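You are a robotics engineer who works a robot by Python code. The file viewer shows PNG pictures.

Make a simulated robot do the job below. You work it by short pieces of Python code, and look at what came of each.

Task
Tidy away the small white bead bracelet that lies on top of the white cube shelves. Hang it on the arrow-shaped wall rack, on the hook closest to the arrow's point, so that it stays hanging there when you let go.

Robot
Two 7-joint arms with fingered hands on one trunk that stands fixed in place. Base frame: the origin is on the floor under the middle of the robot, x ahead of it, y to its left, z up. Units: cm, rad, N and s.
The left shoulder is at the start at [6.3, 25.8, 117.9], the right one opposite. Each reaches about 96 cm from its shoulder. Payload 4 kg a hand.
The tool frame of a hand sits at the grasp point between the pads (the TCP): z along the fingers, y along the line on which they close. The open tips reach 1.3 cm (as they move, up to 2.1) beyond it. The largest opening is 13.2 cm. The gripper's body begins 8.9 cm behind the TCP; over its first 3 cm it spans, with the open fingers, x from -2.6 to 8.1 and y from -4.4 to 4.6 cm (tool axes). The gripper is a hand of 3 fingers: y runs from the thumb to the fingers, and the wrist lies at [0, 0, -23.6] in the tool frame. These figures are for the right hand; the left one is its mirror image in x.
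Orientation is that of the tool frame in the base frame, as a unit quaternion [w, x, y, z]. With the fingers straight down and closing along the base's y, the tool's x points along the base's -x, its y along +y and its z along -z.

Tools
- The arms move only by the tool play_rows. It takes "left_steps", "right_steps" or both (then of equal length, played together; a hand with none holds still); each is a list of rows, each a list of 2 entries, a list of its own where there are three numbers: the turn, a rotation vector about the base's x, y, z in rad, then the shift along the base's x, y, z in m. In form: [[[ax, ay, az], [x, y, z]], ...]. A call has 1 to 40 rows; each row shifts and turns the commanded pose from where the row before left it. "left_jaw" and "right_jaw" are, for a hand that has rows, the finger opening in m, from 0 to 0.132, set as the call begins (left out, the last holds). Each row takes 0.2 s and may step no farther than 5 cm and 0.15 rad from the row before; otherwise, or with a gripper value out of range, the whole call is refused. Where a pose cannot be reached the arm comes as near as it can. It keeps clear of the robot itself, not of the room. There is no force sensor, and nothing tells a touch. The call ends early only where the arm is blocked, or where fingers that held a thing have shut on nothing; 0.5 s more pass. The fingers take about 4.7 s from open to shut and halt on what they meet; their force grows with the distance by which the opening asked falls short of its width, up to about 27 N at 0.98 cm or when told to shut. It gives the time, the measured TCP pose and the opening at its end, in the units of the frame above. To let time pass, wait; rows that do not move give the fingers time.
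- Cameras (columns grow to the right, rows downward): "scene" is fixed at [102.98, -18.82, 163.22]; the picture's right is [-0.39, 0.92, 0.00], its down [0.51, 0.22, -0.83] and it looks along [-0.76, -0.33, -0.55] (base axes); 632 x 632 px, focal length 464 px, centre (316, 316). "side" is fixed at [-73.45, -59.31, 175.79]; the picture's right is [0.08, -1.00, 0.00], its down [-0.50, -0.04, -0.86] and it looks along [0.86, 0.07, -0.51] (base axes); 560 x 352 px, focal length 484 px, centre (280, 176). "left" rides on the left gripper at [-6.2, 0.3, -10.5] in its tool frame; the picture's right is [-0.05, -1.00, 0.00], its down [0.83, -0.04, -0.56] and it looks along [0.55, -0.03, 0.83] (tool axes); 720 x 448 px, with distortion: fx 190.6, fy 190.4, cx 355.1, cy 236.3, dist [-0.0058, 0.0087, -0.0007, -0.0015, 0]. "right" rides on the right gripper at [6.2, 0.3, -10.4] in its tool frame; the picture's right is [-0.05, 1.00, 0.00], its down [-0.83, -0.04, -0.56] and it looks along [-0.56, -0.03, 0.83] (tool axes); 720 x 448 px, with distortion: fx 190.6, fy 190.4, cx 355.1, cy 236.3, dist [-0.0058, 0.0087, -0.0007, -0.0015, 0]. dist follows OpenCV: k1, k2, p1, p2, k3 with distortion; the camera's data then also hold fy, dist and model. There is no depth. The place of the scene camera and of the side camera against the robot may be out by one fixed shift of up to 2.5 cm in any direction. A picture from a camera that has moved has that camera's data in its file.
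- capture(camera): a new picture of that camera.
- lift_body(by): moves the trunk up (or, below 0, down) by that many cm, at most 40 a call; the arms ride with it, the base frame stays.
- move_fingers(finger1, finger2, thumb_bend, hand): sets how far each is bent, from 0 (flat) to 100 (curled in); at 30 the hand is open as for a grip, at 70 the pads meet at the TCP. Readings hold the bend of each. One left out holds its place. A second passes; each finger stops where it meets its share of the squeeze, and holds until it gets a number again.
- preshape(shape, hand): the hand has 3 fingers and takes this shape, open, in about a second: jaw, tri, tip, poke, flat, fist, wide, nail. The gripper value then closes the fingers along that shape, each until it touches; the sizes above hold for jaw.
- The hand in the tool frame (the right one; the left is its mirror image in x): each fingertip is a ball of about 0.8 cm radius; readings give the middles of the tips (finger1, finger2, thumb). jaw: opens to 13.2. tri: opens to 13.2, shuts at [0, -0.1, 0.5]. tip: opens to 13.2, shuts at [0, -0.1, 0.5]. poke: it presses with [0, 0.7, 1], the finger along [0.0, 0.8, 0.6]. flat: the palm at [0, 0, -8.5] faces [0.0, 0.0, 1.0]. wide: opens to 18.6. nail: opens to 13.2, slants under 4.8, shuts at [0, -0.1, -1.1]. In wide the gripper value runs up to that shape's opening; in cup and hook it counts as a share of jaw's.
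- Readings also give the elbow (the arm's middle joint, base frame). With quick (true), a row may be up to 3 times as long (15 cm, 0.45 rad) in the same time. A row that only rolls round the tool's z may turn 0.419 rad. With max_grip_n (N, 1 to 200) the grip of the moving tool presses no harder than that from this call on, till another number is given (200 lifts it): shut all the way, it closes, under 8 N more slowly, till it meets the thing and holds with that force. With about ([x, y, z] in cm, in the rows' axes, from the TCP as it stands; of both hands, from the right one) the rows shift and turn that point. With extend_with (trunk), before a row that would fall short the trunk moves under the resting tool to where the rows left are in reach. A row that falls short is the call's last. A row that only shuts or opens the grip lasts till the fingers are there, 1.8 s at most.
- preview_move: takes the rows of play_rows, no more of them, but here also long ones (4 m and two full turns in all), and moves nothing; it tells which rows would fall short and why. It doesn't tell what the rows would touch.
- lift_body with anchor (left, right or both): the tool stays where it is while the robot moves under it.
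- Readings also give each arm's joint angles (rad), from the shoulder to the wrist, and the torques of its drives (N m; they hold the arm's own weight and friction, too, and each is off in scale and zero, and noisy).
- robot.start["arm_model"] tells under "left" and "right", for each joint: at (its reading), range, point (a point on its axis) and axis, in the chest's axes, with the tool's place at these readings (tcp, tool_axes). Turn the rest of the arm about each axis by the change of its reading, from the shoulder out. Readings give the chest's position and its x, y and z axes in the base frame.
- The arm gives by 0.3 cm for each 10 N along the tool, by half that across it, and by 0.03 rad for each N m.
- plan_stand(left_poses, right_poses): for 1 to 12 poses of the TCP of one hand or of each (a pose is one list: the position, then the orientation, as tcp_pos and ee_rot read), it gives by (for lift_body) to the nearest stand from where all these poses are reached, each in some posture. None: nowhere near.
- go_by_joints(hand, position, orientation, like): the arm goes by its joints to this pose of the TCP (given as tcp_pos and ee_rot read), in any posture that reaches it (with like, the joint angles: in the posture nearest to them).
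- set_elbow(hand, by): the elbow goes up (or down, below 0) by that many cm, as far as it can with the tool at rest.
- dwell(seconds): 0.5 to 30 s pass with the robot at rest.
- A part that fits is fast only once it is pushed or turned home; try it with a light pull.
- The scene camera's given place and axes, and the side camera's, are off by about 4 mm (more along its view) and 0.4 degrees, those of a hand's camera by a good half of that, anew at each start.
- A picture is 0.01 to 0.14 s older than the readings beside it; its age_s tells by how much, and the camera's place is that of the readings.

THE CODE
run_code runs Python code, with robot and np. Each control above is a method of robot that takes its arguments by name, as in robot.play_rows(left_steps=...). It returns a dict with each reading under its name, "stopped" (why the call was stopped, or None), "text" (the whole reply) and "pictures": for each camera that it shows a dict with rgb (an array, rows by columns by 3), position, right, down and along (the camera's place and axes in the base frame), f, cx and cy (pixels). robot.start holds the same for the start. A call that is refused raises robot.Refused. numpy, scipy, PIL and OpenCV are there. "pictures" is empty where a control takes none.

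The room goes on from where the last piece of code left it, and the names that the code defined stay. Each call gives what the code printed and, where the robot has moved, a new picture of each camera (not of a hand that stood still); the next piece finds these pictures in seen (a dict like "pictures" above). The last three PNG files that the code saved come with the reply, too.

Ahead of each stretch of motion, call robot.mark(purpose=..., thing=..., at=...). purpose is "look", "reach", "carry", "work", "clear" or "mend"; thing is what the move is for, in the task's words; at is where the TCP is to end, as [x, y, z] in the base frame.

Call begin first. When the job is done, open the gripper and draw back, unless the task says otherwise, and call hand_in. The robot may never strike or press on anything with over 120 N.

Request:
begin()

```text
The code runs in /workdir/runs/start0.
t: 0.0
left_tcp_pos: [40.67, -8.27, 132.11]
left_ee_rot: [-0.001, 0.001, 1.0, 0.0]
left_width: 13.18
left_shape: jaw
left_bend: [30.0, 30.0, 30.0]
left_fingertips: [[-1.21, 7.46, 0.43], [1.2, 7.36, 0.48], [0.02, -7.44, 0.36]]
left_joint angles: [2.368, 0.054, -1.381, 1.115, -1.045, 2.009, -0.325]
left_joint torques: [17.41, 4.25, 6.76, -3.8, 0.67, -0.06, -0.26]
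left_elbow: [33.39, 24.81, 138.87]
right_tcp_pos: [46.01, -50.0, 121.76]
right_ee_rot: [-0.001, 0.0, 1.0, 0.001]
right_width: 13.22
right_shape: jaw
right_bend: [30.0, 30.0, 30.0]
right_fingertips: [[1.24, 7.4, 0.44], [-1.24, 7.4, 0.51], [0.03, -7.52, 0.39]]
right_joint angles: [0.208, 2.325, -0.045, 1.496, -0.82, 1.635, 1.485]
right_joint torques: [9.42, 13.3, 5.26, -5.73, 0.82, -0.06, -0.07]
right_elbow: [8.24, -50.59, 141.11]
trunk travel left (down, up): [-21.3, 24.8]
chest position: [2.63, -0.26, 118.48]
chest axes: [[0.9869, 0.0003, -0.1612], [0.0, 1.0, 0.0021], [0.1612, -0.0021, 0.9869]]
at 0 s; pictures: scene, right, left, side
```

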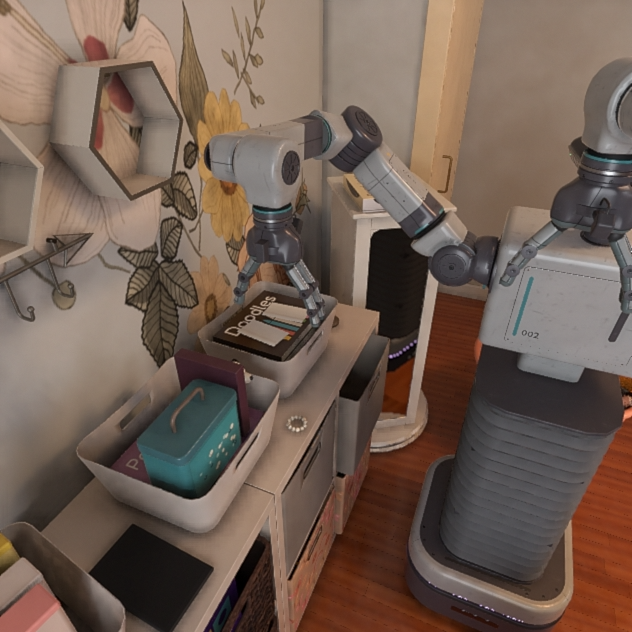

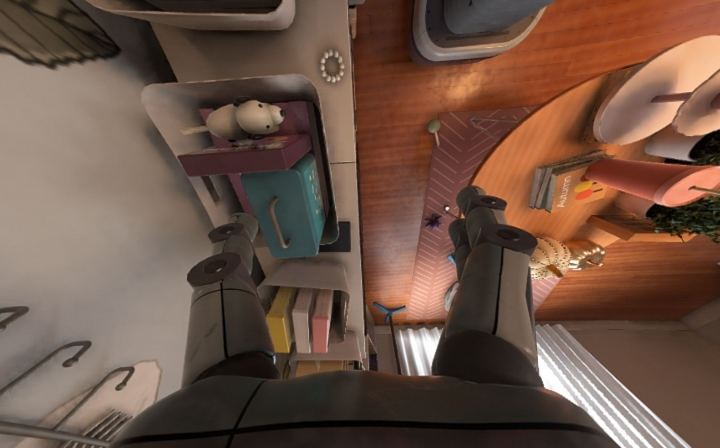

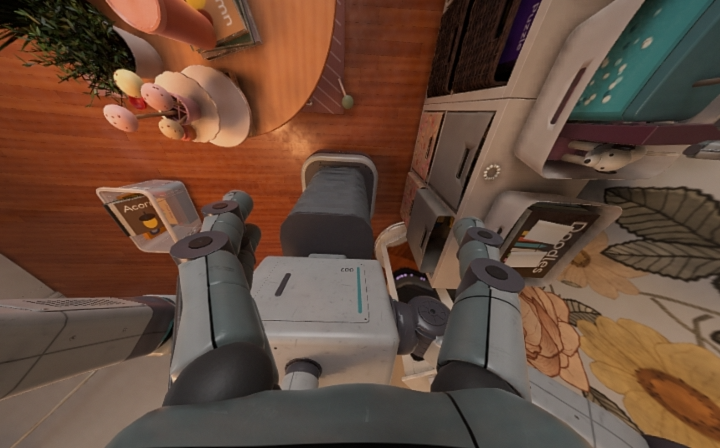

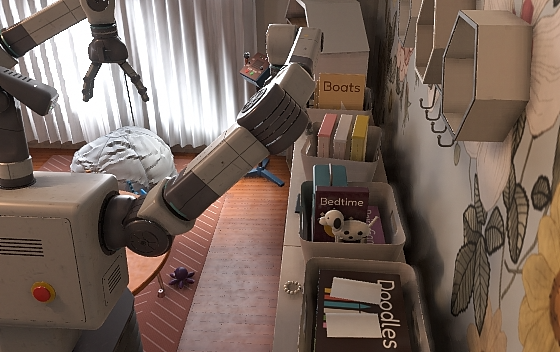

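```python
import numpy as np, cv2, json
from PIL import Image
S=robot.start
print(S.keys())
P=S['pictures']
for k,v in P.items():
    print(k,{a:(b if a!='rgb' else b.shape) for a,b in v.items()})
print(S['arm_model'])
def crop(p,box,s,name):
    im=Image.fromarray(p['rgb']).crop(box); im=im.resize((im.width*s,im.height*s),Image.BICUBIC); im.save(name)
crop(P['scene'],(0,200,130,350),7,'a.png')
crop(P['scene'],(270,400,330,450),14,'b.png')
crop(P['side'],(400,60,490,170),9,'c.png')
```

```text
dict_keys(['stopped', 'text', 't', 'left_tcp_pos', 'left_ee_rot', 'left_width', 'left_shape', 'left_bend', 'left_fingertips', 'left_joint angles', 'left_joint torques', 'left_elbow', 'right_tcp_pos', 'right_ee_rot', 'right_width', 'right_shape', 'right_bend', 'right_fingertips', 'right_joint angles', 'right_joint torques', 'right_elbow', 'trunk travel left (down, up)', 'chest position', 'chest axes', 'pictures', 'arm_model'])
scene {'position': array([102.98, -18.82, 163.22]), 'right': array([-0.3934,  0.9194,  0.    ]), 'down': array([ 0.5101,  0.2183, -0.8319]), 'along': array([-0.7649, -0.3272, -0.5549]), 'f': 463.6, 'cx': 316.0, 'cy': 316.0, 'age_s': 0.116, 'rgb': (632, 632, 3)}
right {'position': array([ 39.78, -49.65, 132.4 ]), 'right': array([0.0507, 0.9987, 0.0013]), 'down': array([ 0.8308, -0.0429,  0.5549]), 'along': array([ 0.5541, -0.0271, -0.832 ]), 'f': 190.6, 'cx': 355.1, 'cy': 236.3, 'fy': 190.4, 'dist': array([-0.0058,  0.0087, -0.0007, -0.0015,  0.    ]), 'model': 'radial', 'age_s': 0.1, 'rgb': (448, 720, 3)}
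left {'position': array([ 46.86,  -7.82, 142.64]), 'right': array([ 5.300e-02, -9.986e-01,  1.000e-04]), 'down': array([-0.829 , -0.0439,  0.5575]), 'along': array([-0.5567, -0.0296, -0.8302]), 'f': 190.6, 'cx': 355.1, 'cy': 236.3, 'fy': 190.4, 'dist': array([-0.0058,  0.0087, -0.0007, -0.0015,  0.    ]), 'model': 'radial', 'age_s': 0.122, 'rgb': (448, 720, 3)}
side {'position': array([-73.45, -59.31, 175.79]), 'right': array([ 0.0754, -0.9972,  0.    ]), 'down': array([-0.5046, -0.0381, -0.8625]), 'along': array([ 0.8601,  0.065 , -0.506 ]), 'f': 483.6, 'cx': 280.0, 'cy': 176.0, 'age_s': 0.098, 'rgb': (352, 560, 3)}
{'left': {'at': [2.36806, 0.05376, -1.37968, 1.11579, -1.04632, 2.0094, -0.32463], 'range': [[-1.15192, 2.96706], [-0.40143, 2.56563], [-2.56563, 2.56563], [0.03491, 2.51327], [-2.86234, 2.86234], [-2.00713, 2.00713], [-3.00197, 3.00197]], 'point': [[3.59, 18.71, 0.0], [3.59, 26.07, -0.01], [10.67, 26.63, 7.29], [26.89, 24.85, 24.87], [31.56, 16.16, 32.26], [30.93, -7.6, 43.15], [31.83, -7.63, 37.72]], 'axis': [[-0.0003, -1.0, 0.0021], [-0.7178, 0.0017, 0.6962], [-0.6952, -0.055, -0.7167], [0.7118, -0.1913, -0.6758], [-0.2157, 0.8562, -0.4695], [0.9351, 0.3196, 0.1533], [-0.1631, 0.0041, 0.9866]], 'slides': [False, False, False, False, False, False, False], 'tcp': [34.79, -7.7, 19.83], 'tool_axes': [[-0.9866, -0.0007, -0.1631], [0.0, 1.0, -0.0041], [0.1631, -0.0041, -0.9866]]}, 'right': {'at': [0.20787, 2.32513, -0.04573, 1.4961, -0.82083, 1.63537, 1.48528], 'range': [[-1.15192, 2.96706], [-0.40143, 2.56563], [-2.56563, 2.56563], [0.03491, 2.51327], [-2.86234, 2.86234], [-2.00713, 2.00713], [-3.00197, 3.00197]], 'point': [[3.57, -18.21, 0.08], [3.57, -25.57, 0.1], [2.1, -32.98, 6.93], [1.78, -50.37, 23.44], [12.66, -53.66, 28.21], [37.78, -49.34, 34.02], [38.68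, -49.36, 28.6]], 'axis': [[-0.0003, -1.0, 0.0021], [-0.9777, -0.0001, -0.2098], [-0.1439, -0.7273, 0.671], [-0.1079, 0.6856, 0.72], [0.9702, -0.0854, 0.2267], [0.0852, 0.9963, 0.0107], [0.1637, -0.0034, -0.9865]], 'slides': [False, False, False, False, False, False, False], 'tcp': [41.65, -49.42, 10.71], 'tool_axes': [[-0.9865, 0.0005, -0.1637], [0.001, 1.0, -0.0033], [0.1637, -0.0034, -0.9865]]}}
at 0 s; pictures: a.png, b.png, c.png
```

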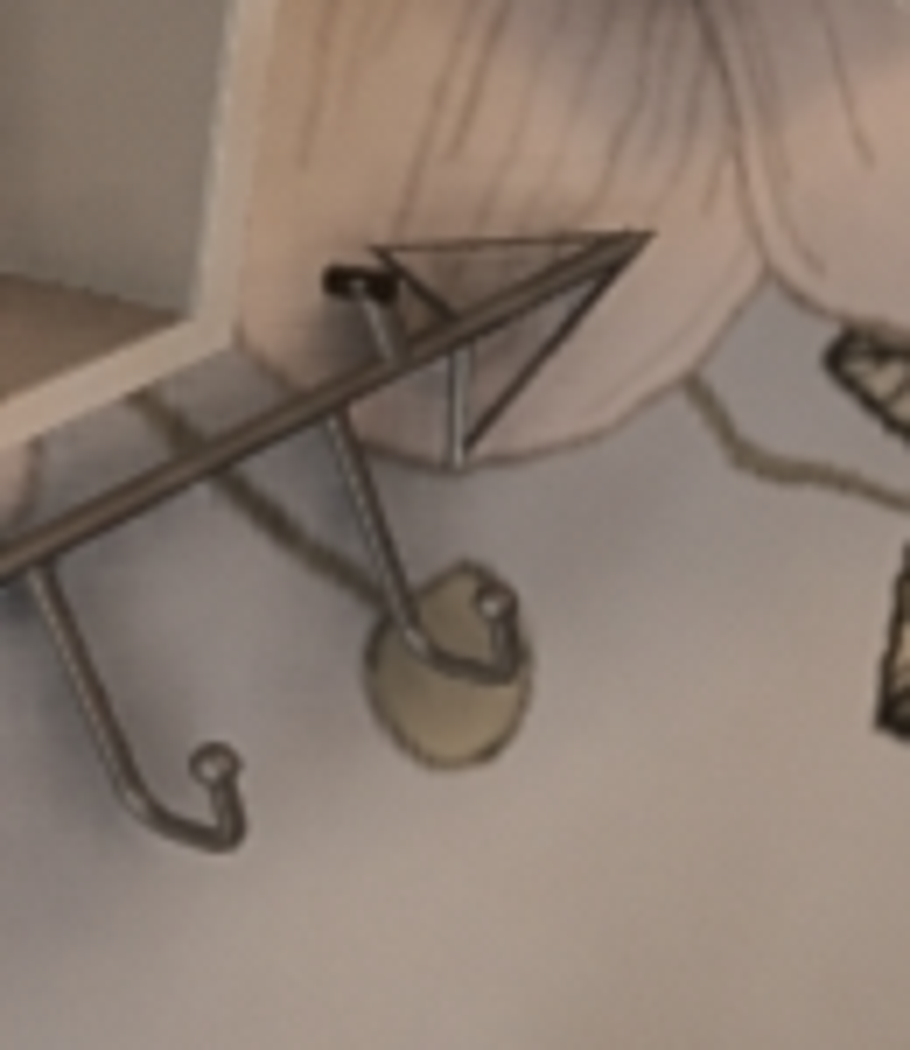

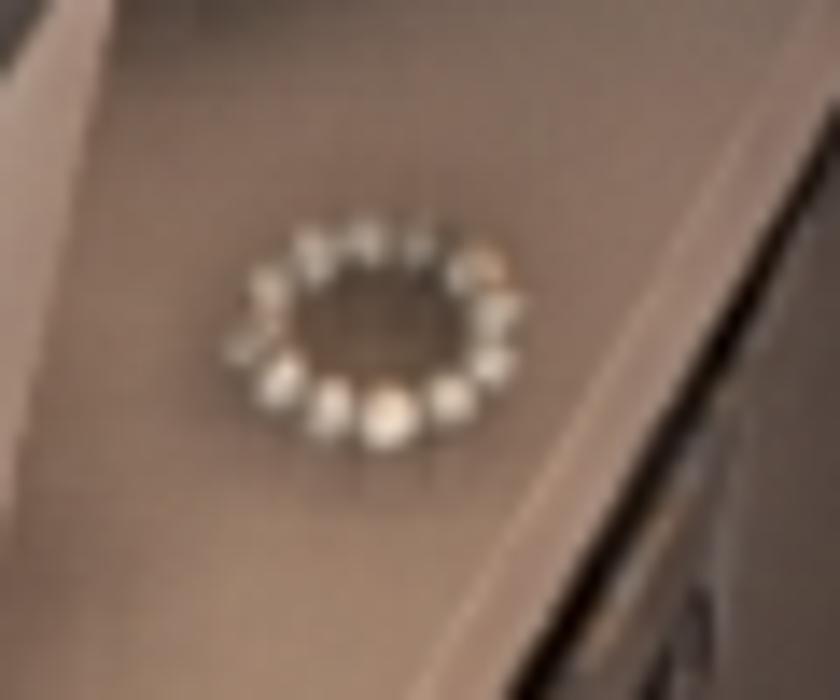

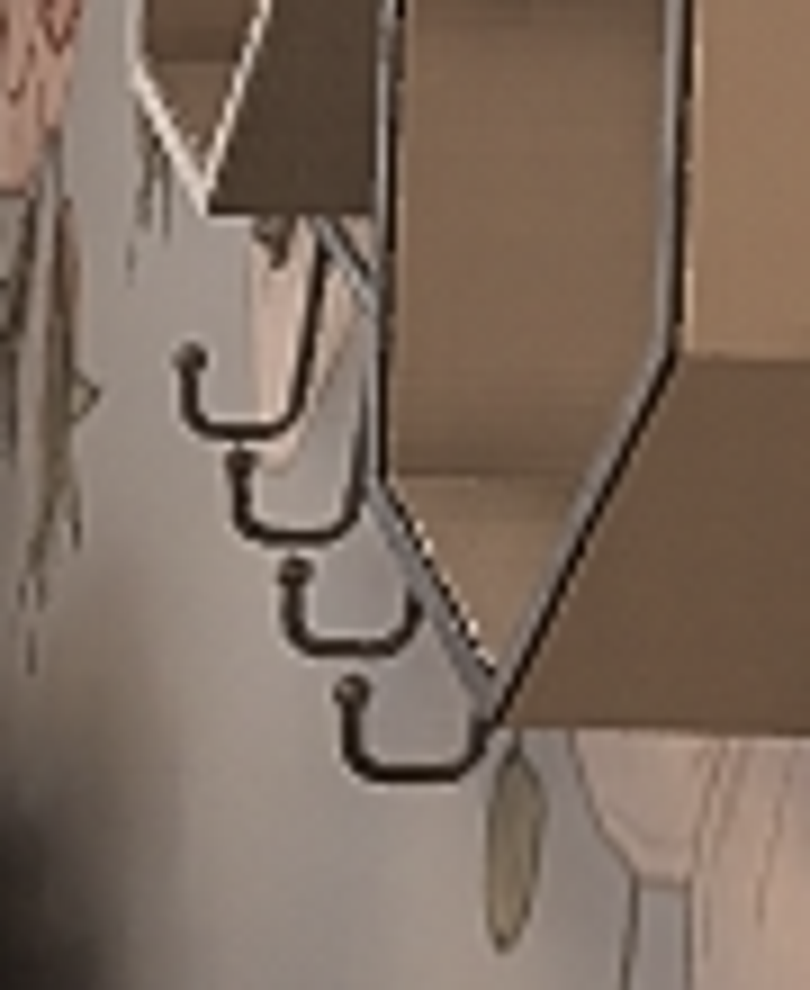

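```python
def ray(p,u,v):
    if 'dist' in p:
        K=np.array([[p['f'],0,p['cx']],[0,p['fy'],p['cy']],[0,0,1]])
        x,y=cv2.undistortPointsIter(np.array([[[u,v]]],float),K,np.array(p['dist'],float),None,None,(3,100,1e-9))[0,0]
    else:
        x=(u-p['cx'])/p['f']; y=(v-p['cy'])/p['f']
    d=p['along']+x*p['right']+y*p['down']
    return np.array(p['position'],float),d/np.linalg.norm(d)
def proj(p,X):
    X=np.atleast_2d(np.array(X,float))-p['position']
    c=np.stack([X@p['right'],X@p['down'],X@p['along']],1)
    if 'dist' in p:
        K=np.array([[p['f'],0,p['cx']],[0,p['fy'],p['cy']],[0,0,1]])
        return cv2.projectPoints(c,np.zeros(3),np.zeros(3),K,np.array(p['dist'],float))[0][:,0].squeeze()
    return (c[:,:2]/c[:,2:]*p['f']+[p['cx'],p['cy']]).squeeze()
def tri(rs):
    A=np.zeros((3,3));b=np.zeros(3)
    for o,d in rs:
        M=np.eye(3)-np.outer(d,d);A+=M;b+=M@o
    X=np.linalg.solve(A,b)
    return X,[round(float(np.linalg.norm(np.cross(X-o,d))),2) for o,d in rs]
def plane(r,ax,val):
    o,d=r; return o+d*(val-o[ax])/d[ax]
np.set_printoptions(precision=2,suppress=True)
crop(P['right'],(305,40,365,95),14,'a.png')
crop(P['left'],(465,150,525,195),14,'b.png')
crop(P['right'],(0,280,180,448),6,'c.png')
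rs=[ray(P['scene'],297,423.5),ray(P['right'],332,66),ray(P['left'],491,172),ray(P['side'],292.5,287.5)]
print(tri(rs), tri(rs[1:3]))
h=[ray(P['scene'],70.5,286),ray(P['side'],439,137)]
print(tri(h))
print(tri([ray(P['scene'],30.5,309.3),ray(P['side'],432.6,123.6)]))
```

```text
(array([ 31.3 , -54.66,  77.26]), [0.62, 0.68, 0.23, 0.52]) (array([ 31.8 , -54.08,  78.02]), [0.08, 0.08])
(array([ 49.56, -93.85, 117.81]), [0.02, 0.02])
(array([ 58.61, -93.87, 117.76]), [0.02, 0.02])
at 0 s; pictures: a.png, b.png, c.png
```

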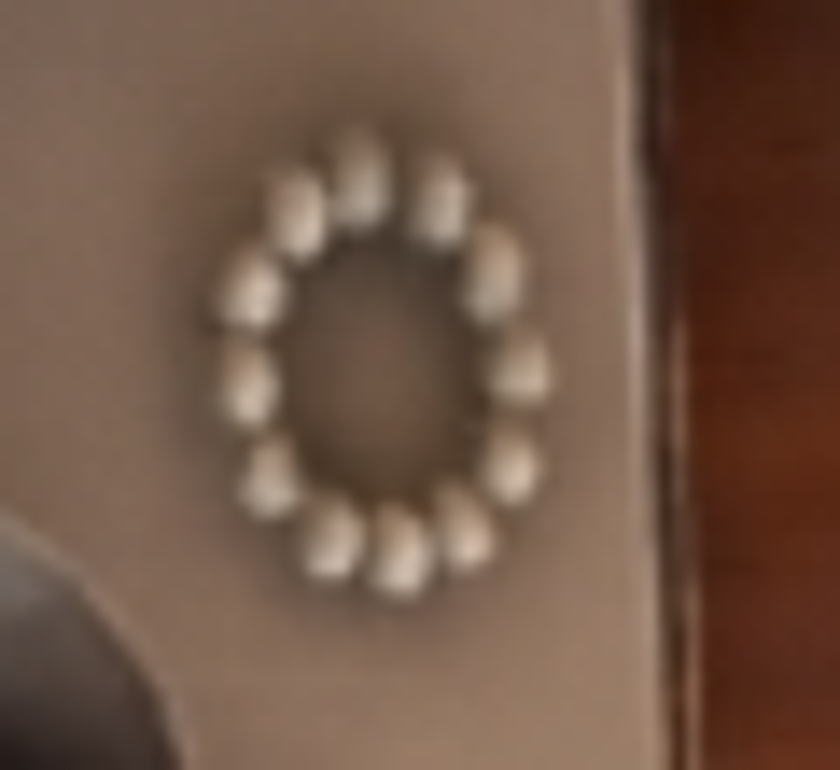

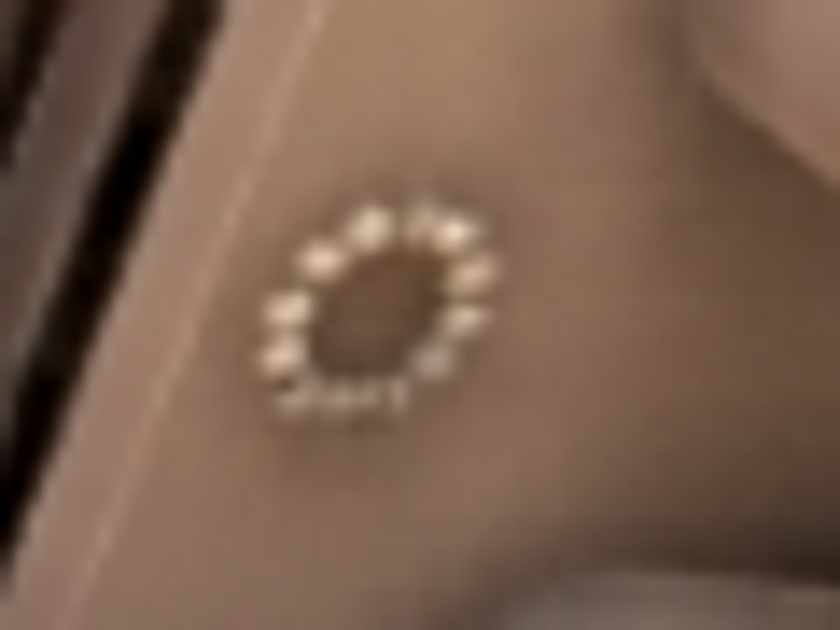

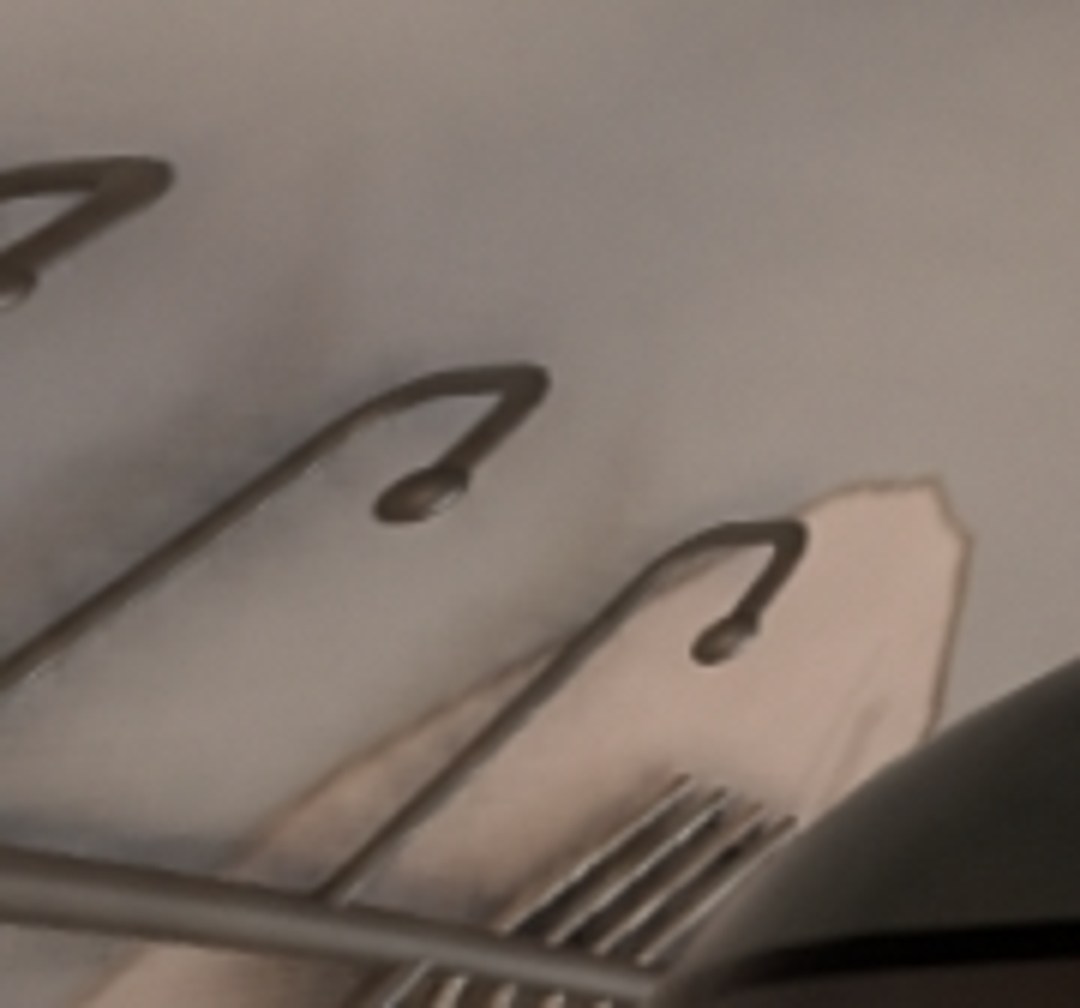

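```python
def gcrop(p,box,s,name,step=10,pts=None,gain=1.0):
    a=np.clip(p['rgb'].astype(float)*gain,0,255).astype(np.uint8)
    im=Image.fromarray(a).crop(box); im=np.array(im.resize((im.width*s,im.height*s),Image.BICUBIC))
    for u in range((box[0]//step+1)*step,box[2],step):
        x=(u-box[0])*s; cv2.line(im,(x,0),(x,8),(0,255,0),1); cv2.putText(im,str(u),(x-12,20),0,0.4,(0,255,0),1)
    for v in range((box[1]//step+1)*step,box[3],step):
        y=(v-box[1])*s; cv2.line(im,(0,y),(8,y),(0,255,0),1); cv2.putText(im,str(v),(10,y+4),0,0.4,(0,255,0),1)
    if pts is not None:
        for u,v in np.atleast_2d(pts):
            cv2.circle(im,(int(round((u-box[0])*s)),int(round((v-box[1])*s))),3,(255,0,0),-1)
    Image.fromarray(im).save(name)
gcrop(P['scene'],(0,40,220,340),4,'a.png',20)
gcrop(P['scene'],(160,260,400,500),4,'b.png',20)
gcrop(P['side'],(260,0,560,352),3,'c.png',20)
print(tri([ray(P['right'],70.3,362.3),ray(P['side'],426.6,111.5)]))
print(tri([ray(P['right'],120.8,386.7),ray(P['side'],421,99.8)]))
bp=np.array([(360,180),(440,200),(495,272),(520,370),(512,465),(463,530),(400,552),(332,542),(270,478),(250,385),(252,290),(298,212)])/14+[305,40]
B=np.array([plane(ray(P['right'],*q),2,78.0) for q in bp]); c=B.mean(0); print(c,np.linalg.norm(B-c,axis=1))
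```

```text
(array([ 70.04, -94.35, 117.38]), [0.58, 0.58])
(array([ 79.94, -94.3 , 117.4 ]), [0.6, 0.6])
[ 32.02 -54.03  78.  ] [2.17 2.19 2.13 2.11 2.19 2.13 2.08 2.17 2.2  2.05 2.14 2.15]
at 0 s; pictures: a.png, b.png, c.png
```

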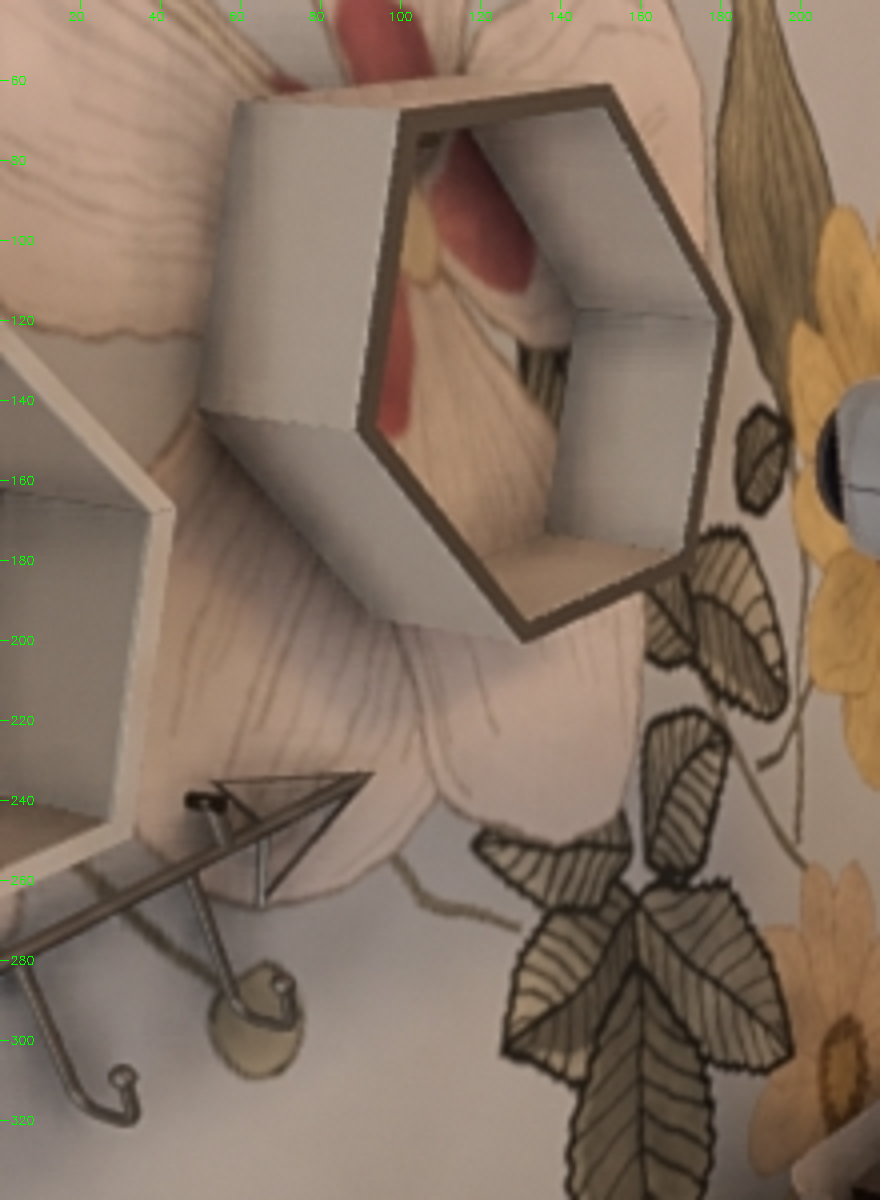

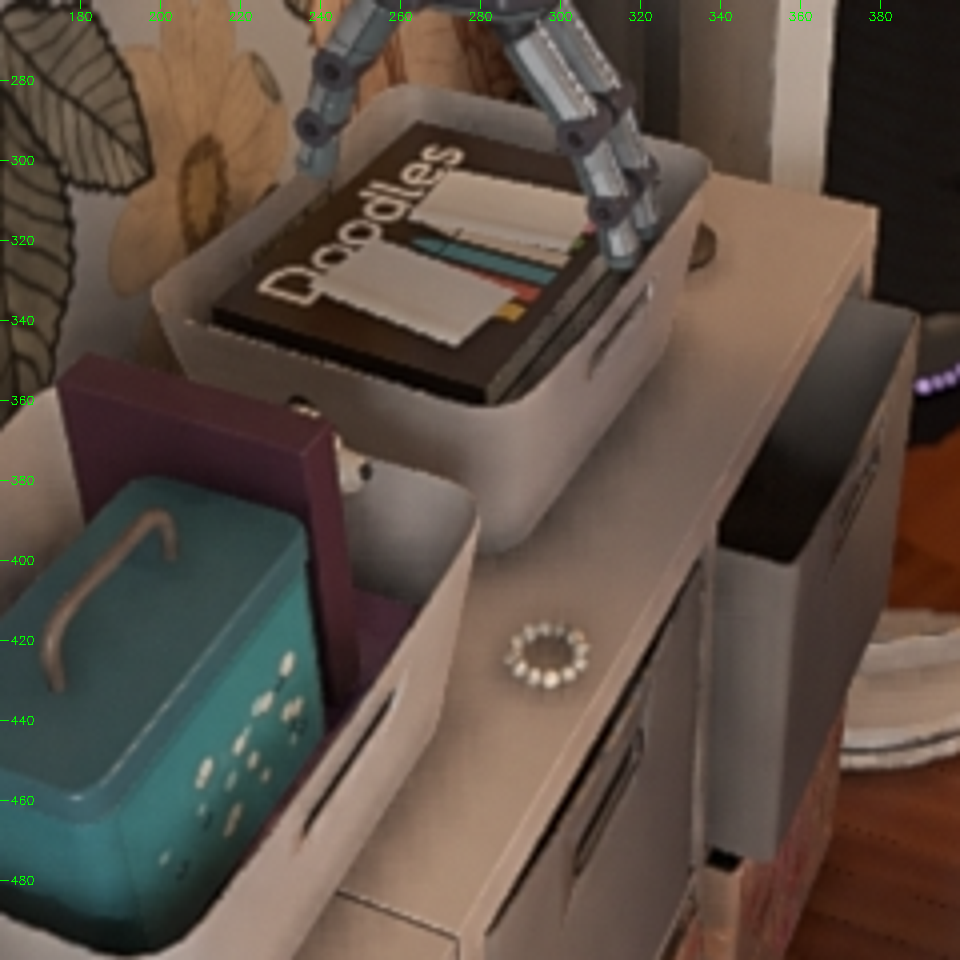

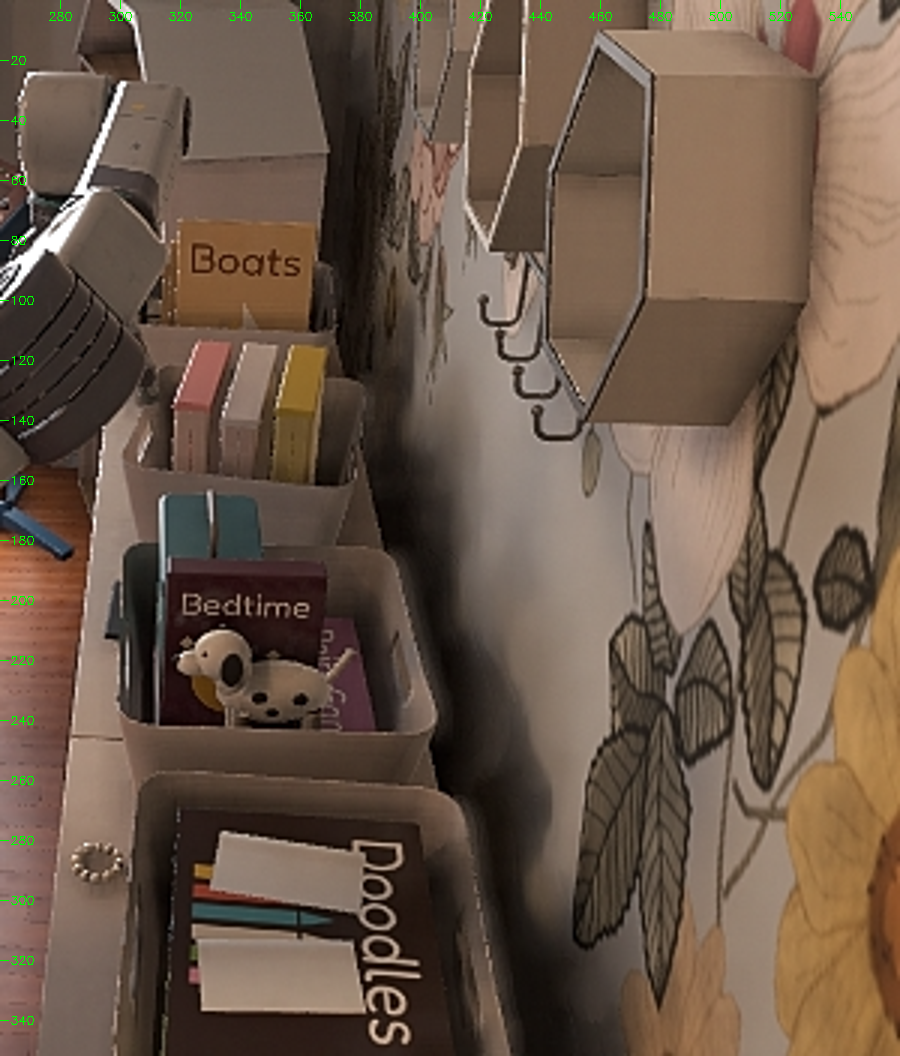

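```python
sc,sd,rc,lc=P['scene'],P['side'],P['right'],P['left']
print('hex1 bottom',tri([ray(sc,131,200.5),ray(sd,455,140.5)]))
print('hex1 top',tri([ray(sc,152.5,61),ray(sd,460,10)]))
print('hex1 lower +x',tri([ray(sc,89,147),ray(sd,441,114)]))
y0=-89
for q in [(33,249),(44,167)]: print('hex2',plane(ray(sc,*q),1,y0))
print('hex2 bottom',plane(ray(sd,422.7,84),1,y0))
print('arrow tip',plane(ray(sc,93,233),1,-98))
for q in [(352,690),(350,740),(360,765),(385,775),(440,775),(468,762),(480,725)]:
    print('hook',plane(ray(sd,400+q[0]/9,60+q[1]/9),0,49.56))
print('bin2 corner',tri([ray(sc,277,383),ray(sd,303,241),ray(rc,308,78)]))
print('bin1 corner',tri([ray(sc,287,361),ray(sd,309,260),ray(rc,290,8)]))
print('book top',tri([ray(sc,243,366),ray(sd,315.5,191)]),tri([ray(sc,181.5,348),ray(sd,368.5,192)]))
print('shelf seam',tri([ray(sc,274,494),ray(sd,284,245.5)]),tri([ray(rc,356,162),ray(lc,510,97)]))
print('bracelet fixed',tri([rs[0],rs[3]]))
from scipy.spatial.transform import Rotation as Rot
def Rq(q): return Rot.from_quat([q[1],q[2],q[3],q[0]])
def qR(R): q=R.as_quat(); return [q[3],q[0],q[1],q[2]]
def tips(r,h): return Rq(r[h+'_ee_rot']).apply(np.array(r[h+'_fingertips']))+np.array(r[h+'_tcp_pos'])
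gcrop(sc,(220,270,340,340),8,'a.png',10,proj(sc,tips(S,'right')))
gcrop(sd,(70,60,170,120),9,'b.png',10,proj(sd,tips(S,'left')),1.4)
gcrop(rc,(180,160,560,320),3,'c.png',20,proj(rc,tips(S,'right')),1.8)
```

```text
hex1 bottom (array([ 29.56, -92.61, 127.6 ]), [1.27, 1.27])
hex1 top (array([ 24.28, -86.1 , 155.6 ]), [0.87, 0.87])
hex1 lower +x (array([ 35.01, -91.5 , 136.15]), [5.77, 5.77])
hex2 [ 57.33 -89.   130.06]
hex2 [ 50.69 -89.   141.68]
hex2 bottom [ 57.39 -89.   130.06]
arrow tip [ 37.66 -98.   123.46]
hook [ 49.56 -93.85 117.89]
hook [ 49.56 -94.07 116.2 ]
hook [ 49.56 -94.51 115.36]
hook [ 49.56 -95.31 115.04]
hook [ 49.56 -96.97 115.1 ]
hook [ 49.56 -97.73 115.58]
hook [ 49.56 -97.86 116.85]
bin2 corner (array([ 34.5 , -57.51,  92.05]), [0.73, 0.5, 0.82])
bin1 corner (array([ 26.71, -58.98,  91.81]), [0.95, 0.67, 1.19])
book top (array([ 42.55, -60.61, 103.1 ]), [0.03, 0.03]) (array([ 42.77, -75.42, 103.33]), [0.02, 0.02])
shelf seam (array([ 50.3 , -51.18,  76.85]), [0.09, 0.09]) (array([ 51.6 , -49.92,  78.27]), [0.07, 0.07])
bracelet fixed (array([ 30.62, -54.98,  77.39]), [0.09, 0.09])
at 0 s; pictures: a.png, b.png, c.png
```

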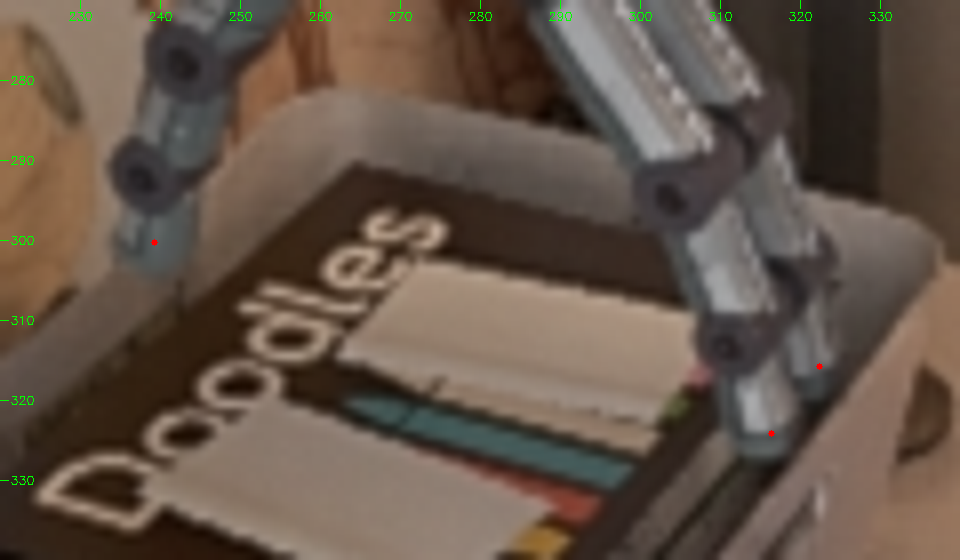

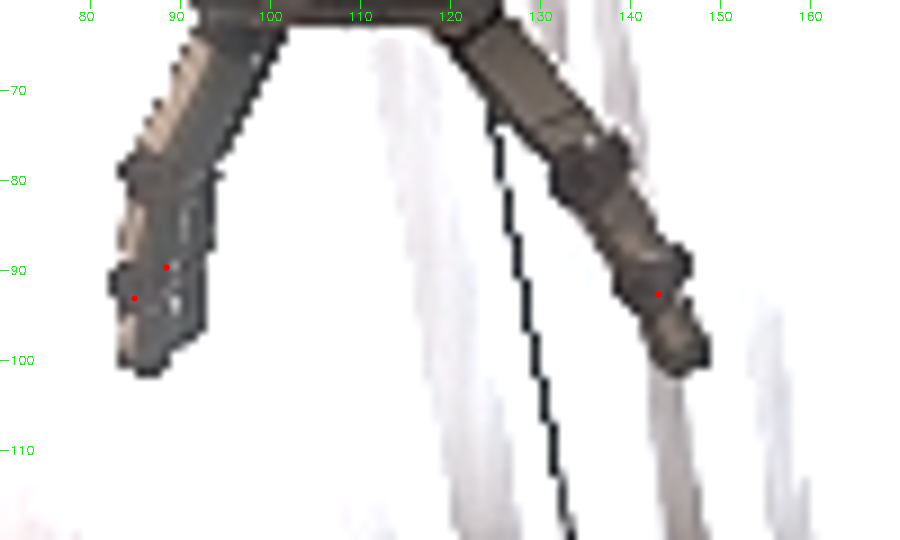

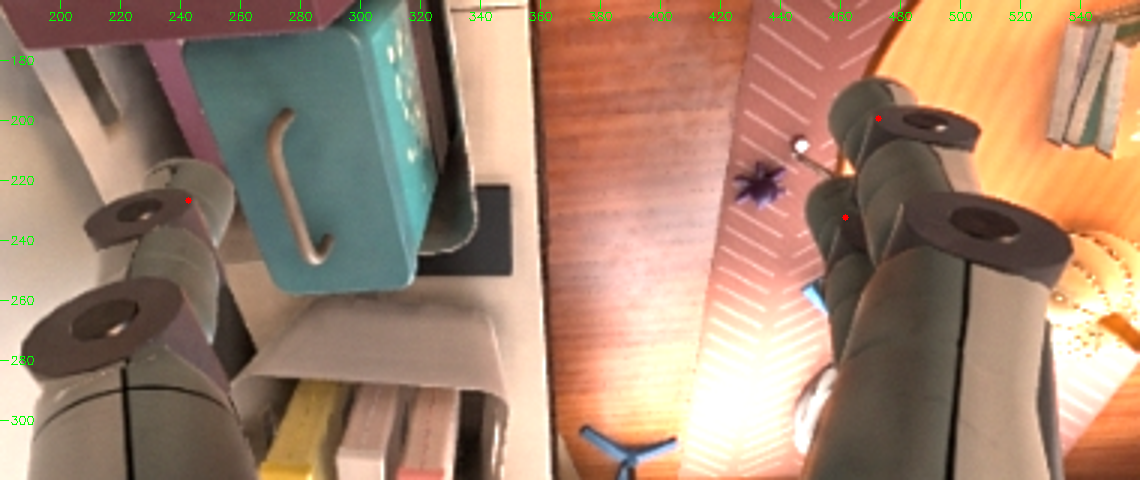

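```python
shift=np.array([1.3,0.9,1.0])
def sh(p): q=dict(p); q['position']=p['position']+shift; return q
def ortho(p,z,xr,yr,s=20,gain=1.3):
    xs=np.arange(xr[0],xr[1],1/s); ys=np.arange(yr[1],yr[0],-1/s)
    X,Y=np.meshgrid(xs,ys); uv=proj(p,np.stack([X.ravel(),Y.ravel(),np.full(X.size,z)],1))
    off=0 if 'dist' in p else 0.5
    m=(uv-off).reshape(*X.shape,2).astype(np.float32)
    im=cv2.remap(p['rgb'],m[...,0],m[...,1],cv2.INTER_CUBIC); im=np.clip(im*float(gain),0,255).astype(np.uint8)
    for x in range(int(xr[0]),int(xr[1])):
        if x%5==0: u=int((x-xr[0])*s); cv2.line(im,(u,0),(u,im.shape[0]),(0,200,0),1); cv2.putText(im,str(x),(u+2,12),0,0.45,(0,255,0),1)
    for y in range(int(yr[0]),int(yr[1])):
        if y%5==0: v=int((yr[1]-y)*s); cv2.line(im,(0,v),(im.shape[1],v),(0,200,0),1); cv2.putText(im,str(y),(2,v-2),0,0.45,(0,255,0),1)
    return im
ims=[ortho(p,92.8,(18,48),(-70,-46)) for p in (rc,lc,sh(sc),sh(sd))]
Image.fromarray(np.vstack([np.hstack(ims[:2]),np.hstack(ims[2:])])).save('a.png')
gcrop(sc,(190,120,340,340),5,'b.png',10,None,1.5)
gcrop(sc,(490,50,632,330),4,'c.png',10,None,1.5)
```

```text
at 0 s; pictures: a.png, b.png, c.png
```

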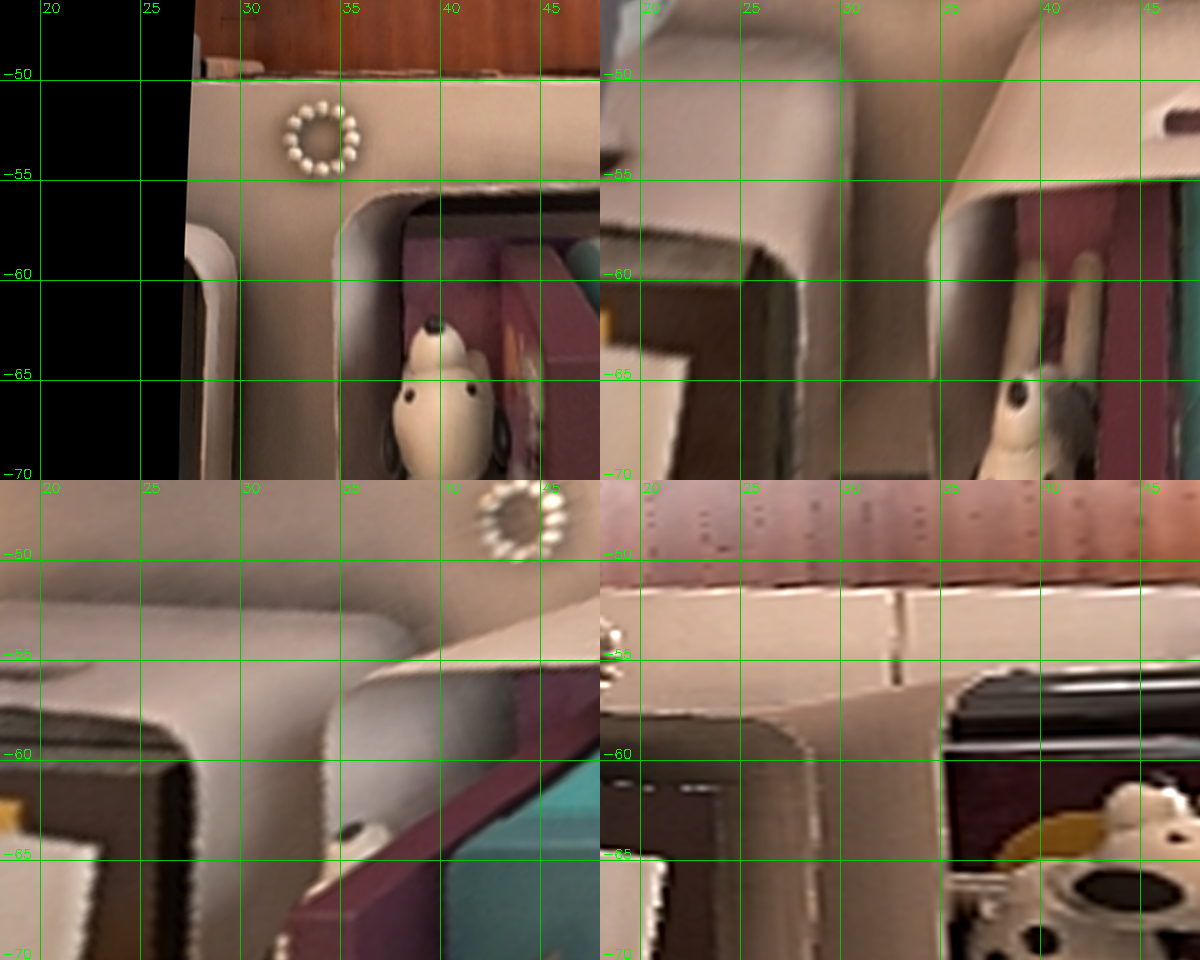

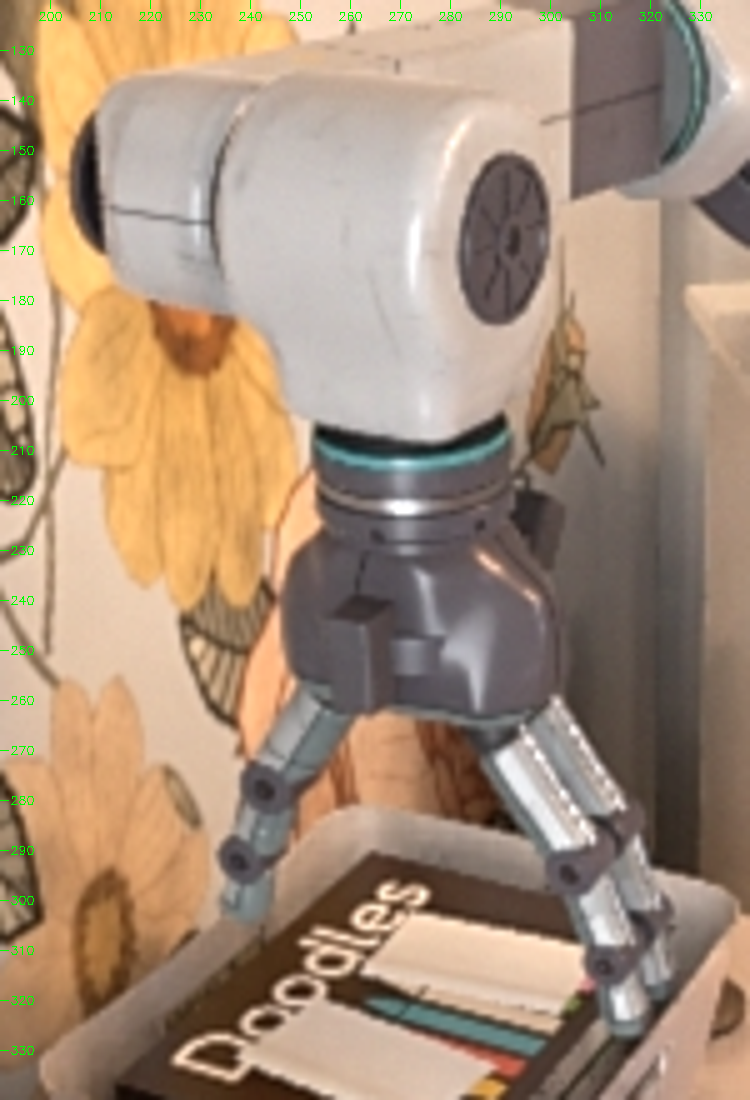

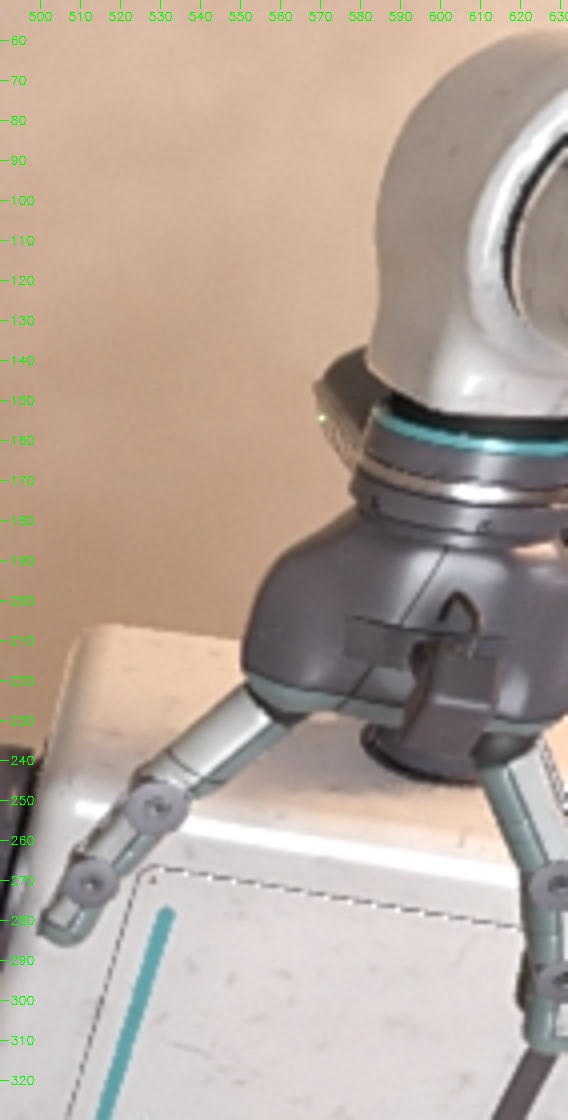

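```python
from scipy.spatial.transform import Slerp
from scipy.optimize import least_squares
print('dog nose',tri([ray(sh(sd),318.5,219),ray(rc,283,113),ray(sh(sc),251,377.5)]))
Rdown=Rot.from_matrix(np.array([[-1,0,0],[0,1,0],[0,0,-1]]).T)
def Rg(yaw,tilt=0): return Rot.from_euler('z',yaw,degrees=True)*Rdown*Rot.from_euler('y',tilt,degrees=True)
print(Rg(-40,-3).as_matrix().T, Rg(-90,-55).as_matrix().T, Rg(90,55).as_matrix().T,sep='\n')
def rows_from(p0,R0,poses):
    rows=[]
    for p,R in poses:
        rows.append([(R*R0.inv()).as_rotvec().tolist(),((np.array(p)-p0)/100).tolist()]); p0=np.array(p,float);R0=R
    return rows
cp=np.array(S['right_tcp_pos']); cR=Rq(S['right_ee_rot'])
for mid,fin in [(Rg(-70,-25),Rg(-90,-55)),(Rg(30,25),Rg(90,55))]:
    poses=[([32,-53,104],Rg(-30)),([32,-54,79],Rg(-40)),([32,-54,105],Rg(-40)),([42,-68,116],mid),([51,-85,120],fin),([51,-95,117],fin)]
    r=robot.preview_move(right_steps=rows_from(cp,cR,poses)); print(r['text'])
AM=S['arm_model']['right']
def fk(q,r=S):
    C=np.array(r['chest axes']).T; c0=np.array(r['chest position'])
    T=np.eye(4); pts=[];axs=[]
    for i in range(7):
        a=np.array(AM['axis'][i]);p=np.array(AM['point'][i])
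        pts.append(C@(T[:3,:3]@p+T[:3,3])+c0); axs.append(C@T[:3,:3]@a)
        R=Rot.from_rotvec(a*(q[i]-AM['at'][i])).as_matrix(); M=np.eye(4);M[:3,:3]=R;M[:3,3]=p-R@p; T=T@M
    p=C@(T[:3,:3]@np.array(AM['tcp'])+T[:3,3])+c0
    return p,Rot.from_matrix(C@T[:3,:3]@np.array(AM['tool_axes']).T),np.array(pts),np.array(axs)
rng=np.array(AM['range'])
def ik(p,R,q0):
    f=lambda q:np.r_[fk(q)[0]-p,30*(fk(q)[1]*R.inv()).as_rotvec(),0.3*(q-q0)]
    s=least_squares(f,np.clip(q0,rng[:,0]+1e-3,rng[:,1]-1e-3),bounds=(rng[:,0],rng[:,1])); return s.x,np.linalg.norm(s.fun[:6])
for mid,fin in [(Rg(-70,-25),Rg(-90,-55)),(Rg(30,25),Rg(90,55))]:
    poses=[([32,-53,104],Rg(-30)),([32,-54,79],Rg(-40)),([32,-54,105],Rg(-40)),([42,-68,116],mid),([51,-85,120],fin),([51,-95,117],fin)]
    q=np.array(S['right_joint angles'])
    for p,R in poses:
        q,e=ik(np.array(p,float),R,q); print(p,q,round(e,2),fk(q)[2][3],fk(q)[3][5])
gcrop(sd,(70,10,170,110),9,'a.png',10,None,2.0)
gcrop(sc,(235,200,315,280),11,'b.png',10,None,2.0)
```

```text
dog nose (array([ 39.75, -60.79,  97.37]), [0.04, 0.09, 0.05])
[[-0.76  0.64 -0.05]
 [ 0.64  0.77  0.  ]
 [ 0.04 -0.03 -1.  ]]
[[ 0.    0.57 -0.82]
 [ 1.    0.    0.  ]
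 [ 0.   -0.82 -0.57]]
[[ 0.   -0.57  0.82]
 [-1.    0.    0.  ]
 [-0.   -0.82 -0.57]]
every row is in reach
right fingertips at the last pose, as now bent (base frame): [[58.2, -94.5, 116.0], [58.2, -95.9, 117.9], [43.3, -95.1, 117.0]]
every row is in reach
right fingertips at the last pose, as now bent (base frame): [[43.4, -95.9, 117.9], [43.4, -94.5, 116.0], [58.3, -95.1, 117.0]]
[32, -53, 104] [ 0.59  2.48 -0.81  2.05 -0.87  1.12  1.85] 0.01 [ -2.42 -48.57 141.87] [ 0.24  0.97 -0.  ]
[32, -54, 79] [ 0.24  2.01 -0.89  1.93 -1.3   0.71  2.27] 0.01 [  7.13 -57.58 130.35] [-0.  1.  0.]
[32, -54, 105] [ 0.67  2.41 -0.8   2.01 -0.94  1.22  2.05] 0.0 [ -3.64 -50.24 139.65] [ 0.21  0.98 -0.  ]
[42, -68, 116] [ 0.34  2.54 -0.6   1.63 -0.96  1.06  2.46] 0.0 [  3.89 -46.55 144.94] [ 0.35  0.88 -0.33]
[51, -85, 120] [-0.28  2.57 -0.49  1.06 -1.16  0.93  2.87] 0.0 [ 20.48 -45.58 141.78] [ 0.27  0.55 -0.79]
[51, -95, 117] [-0.53  2.35 -0.4   0.64 -1.05  0.89  2.62] 0.01 [ 23.06 -50.88 133.77] [ 0.49  0.5  -0.71]
[32, -53, 104] [ 0.59  2.48 -0.81  2.05 -0.87  1.12  1.85] 0.01 [ -2.42 -48.57 141.87] [ 0.24  0.97 -0.  ]
[32, -54, 79] [ 0.24  2.01 -0.89  1.93 -1.3   0.71  2.27] 0.01 [  7.13 -57.58 130.35] [-0.  1.  0.]
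[32, -54, 105] [ 0.67  2.41 -0.8   2.01 -0.94  1.22  2.05] 0.0 [ -3.64 -50.24 139.65] [ 0.21  0.98 -0.  ]
[42, -68, 116] [-0.13  2.44 -0.32  1.13 -0.9   1.68  0.53] 0.02 [ 16.25 -48.52 141.33] [ 0.42  0.83 -0.36]
[51, -85, 120] [-0.24  2.46 -0.34  1.05 -1.36  1.03 -0.24] 0.0 [ 18.82 -47.94 140.62] [ 0.24  0.56 -0.8 ]
[51, -95, 117] [-0.52  2.29 -0.23  0.62 -1.25  0.95 -0.5 ] 0.01 [ 22.19 -51.88 133.04] [ 0.48  0.5  -0.72]
at 0 s; pictures: scene, side, a.png, b.png
```

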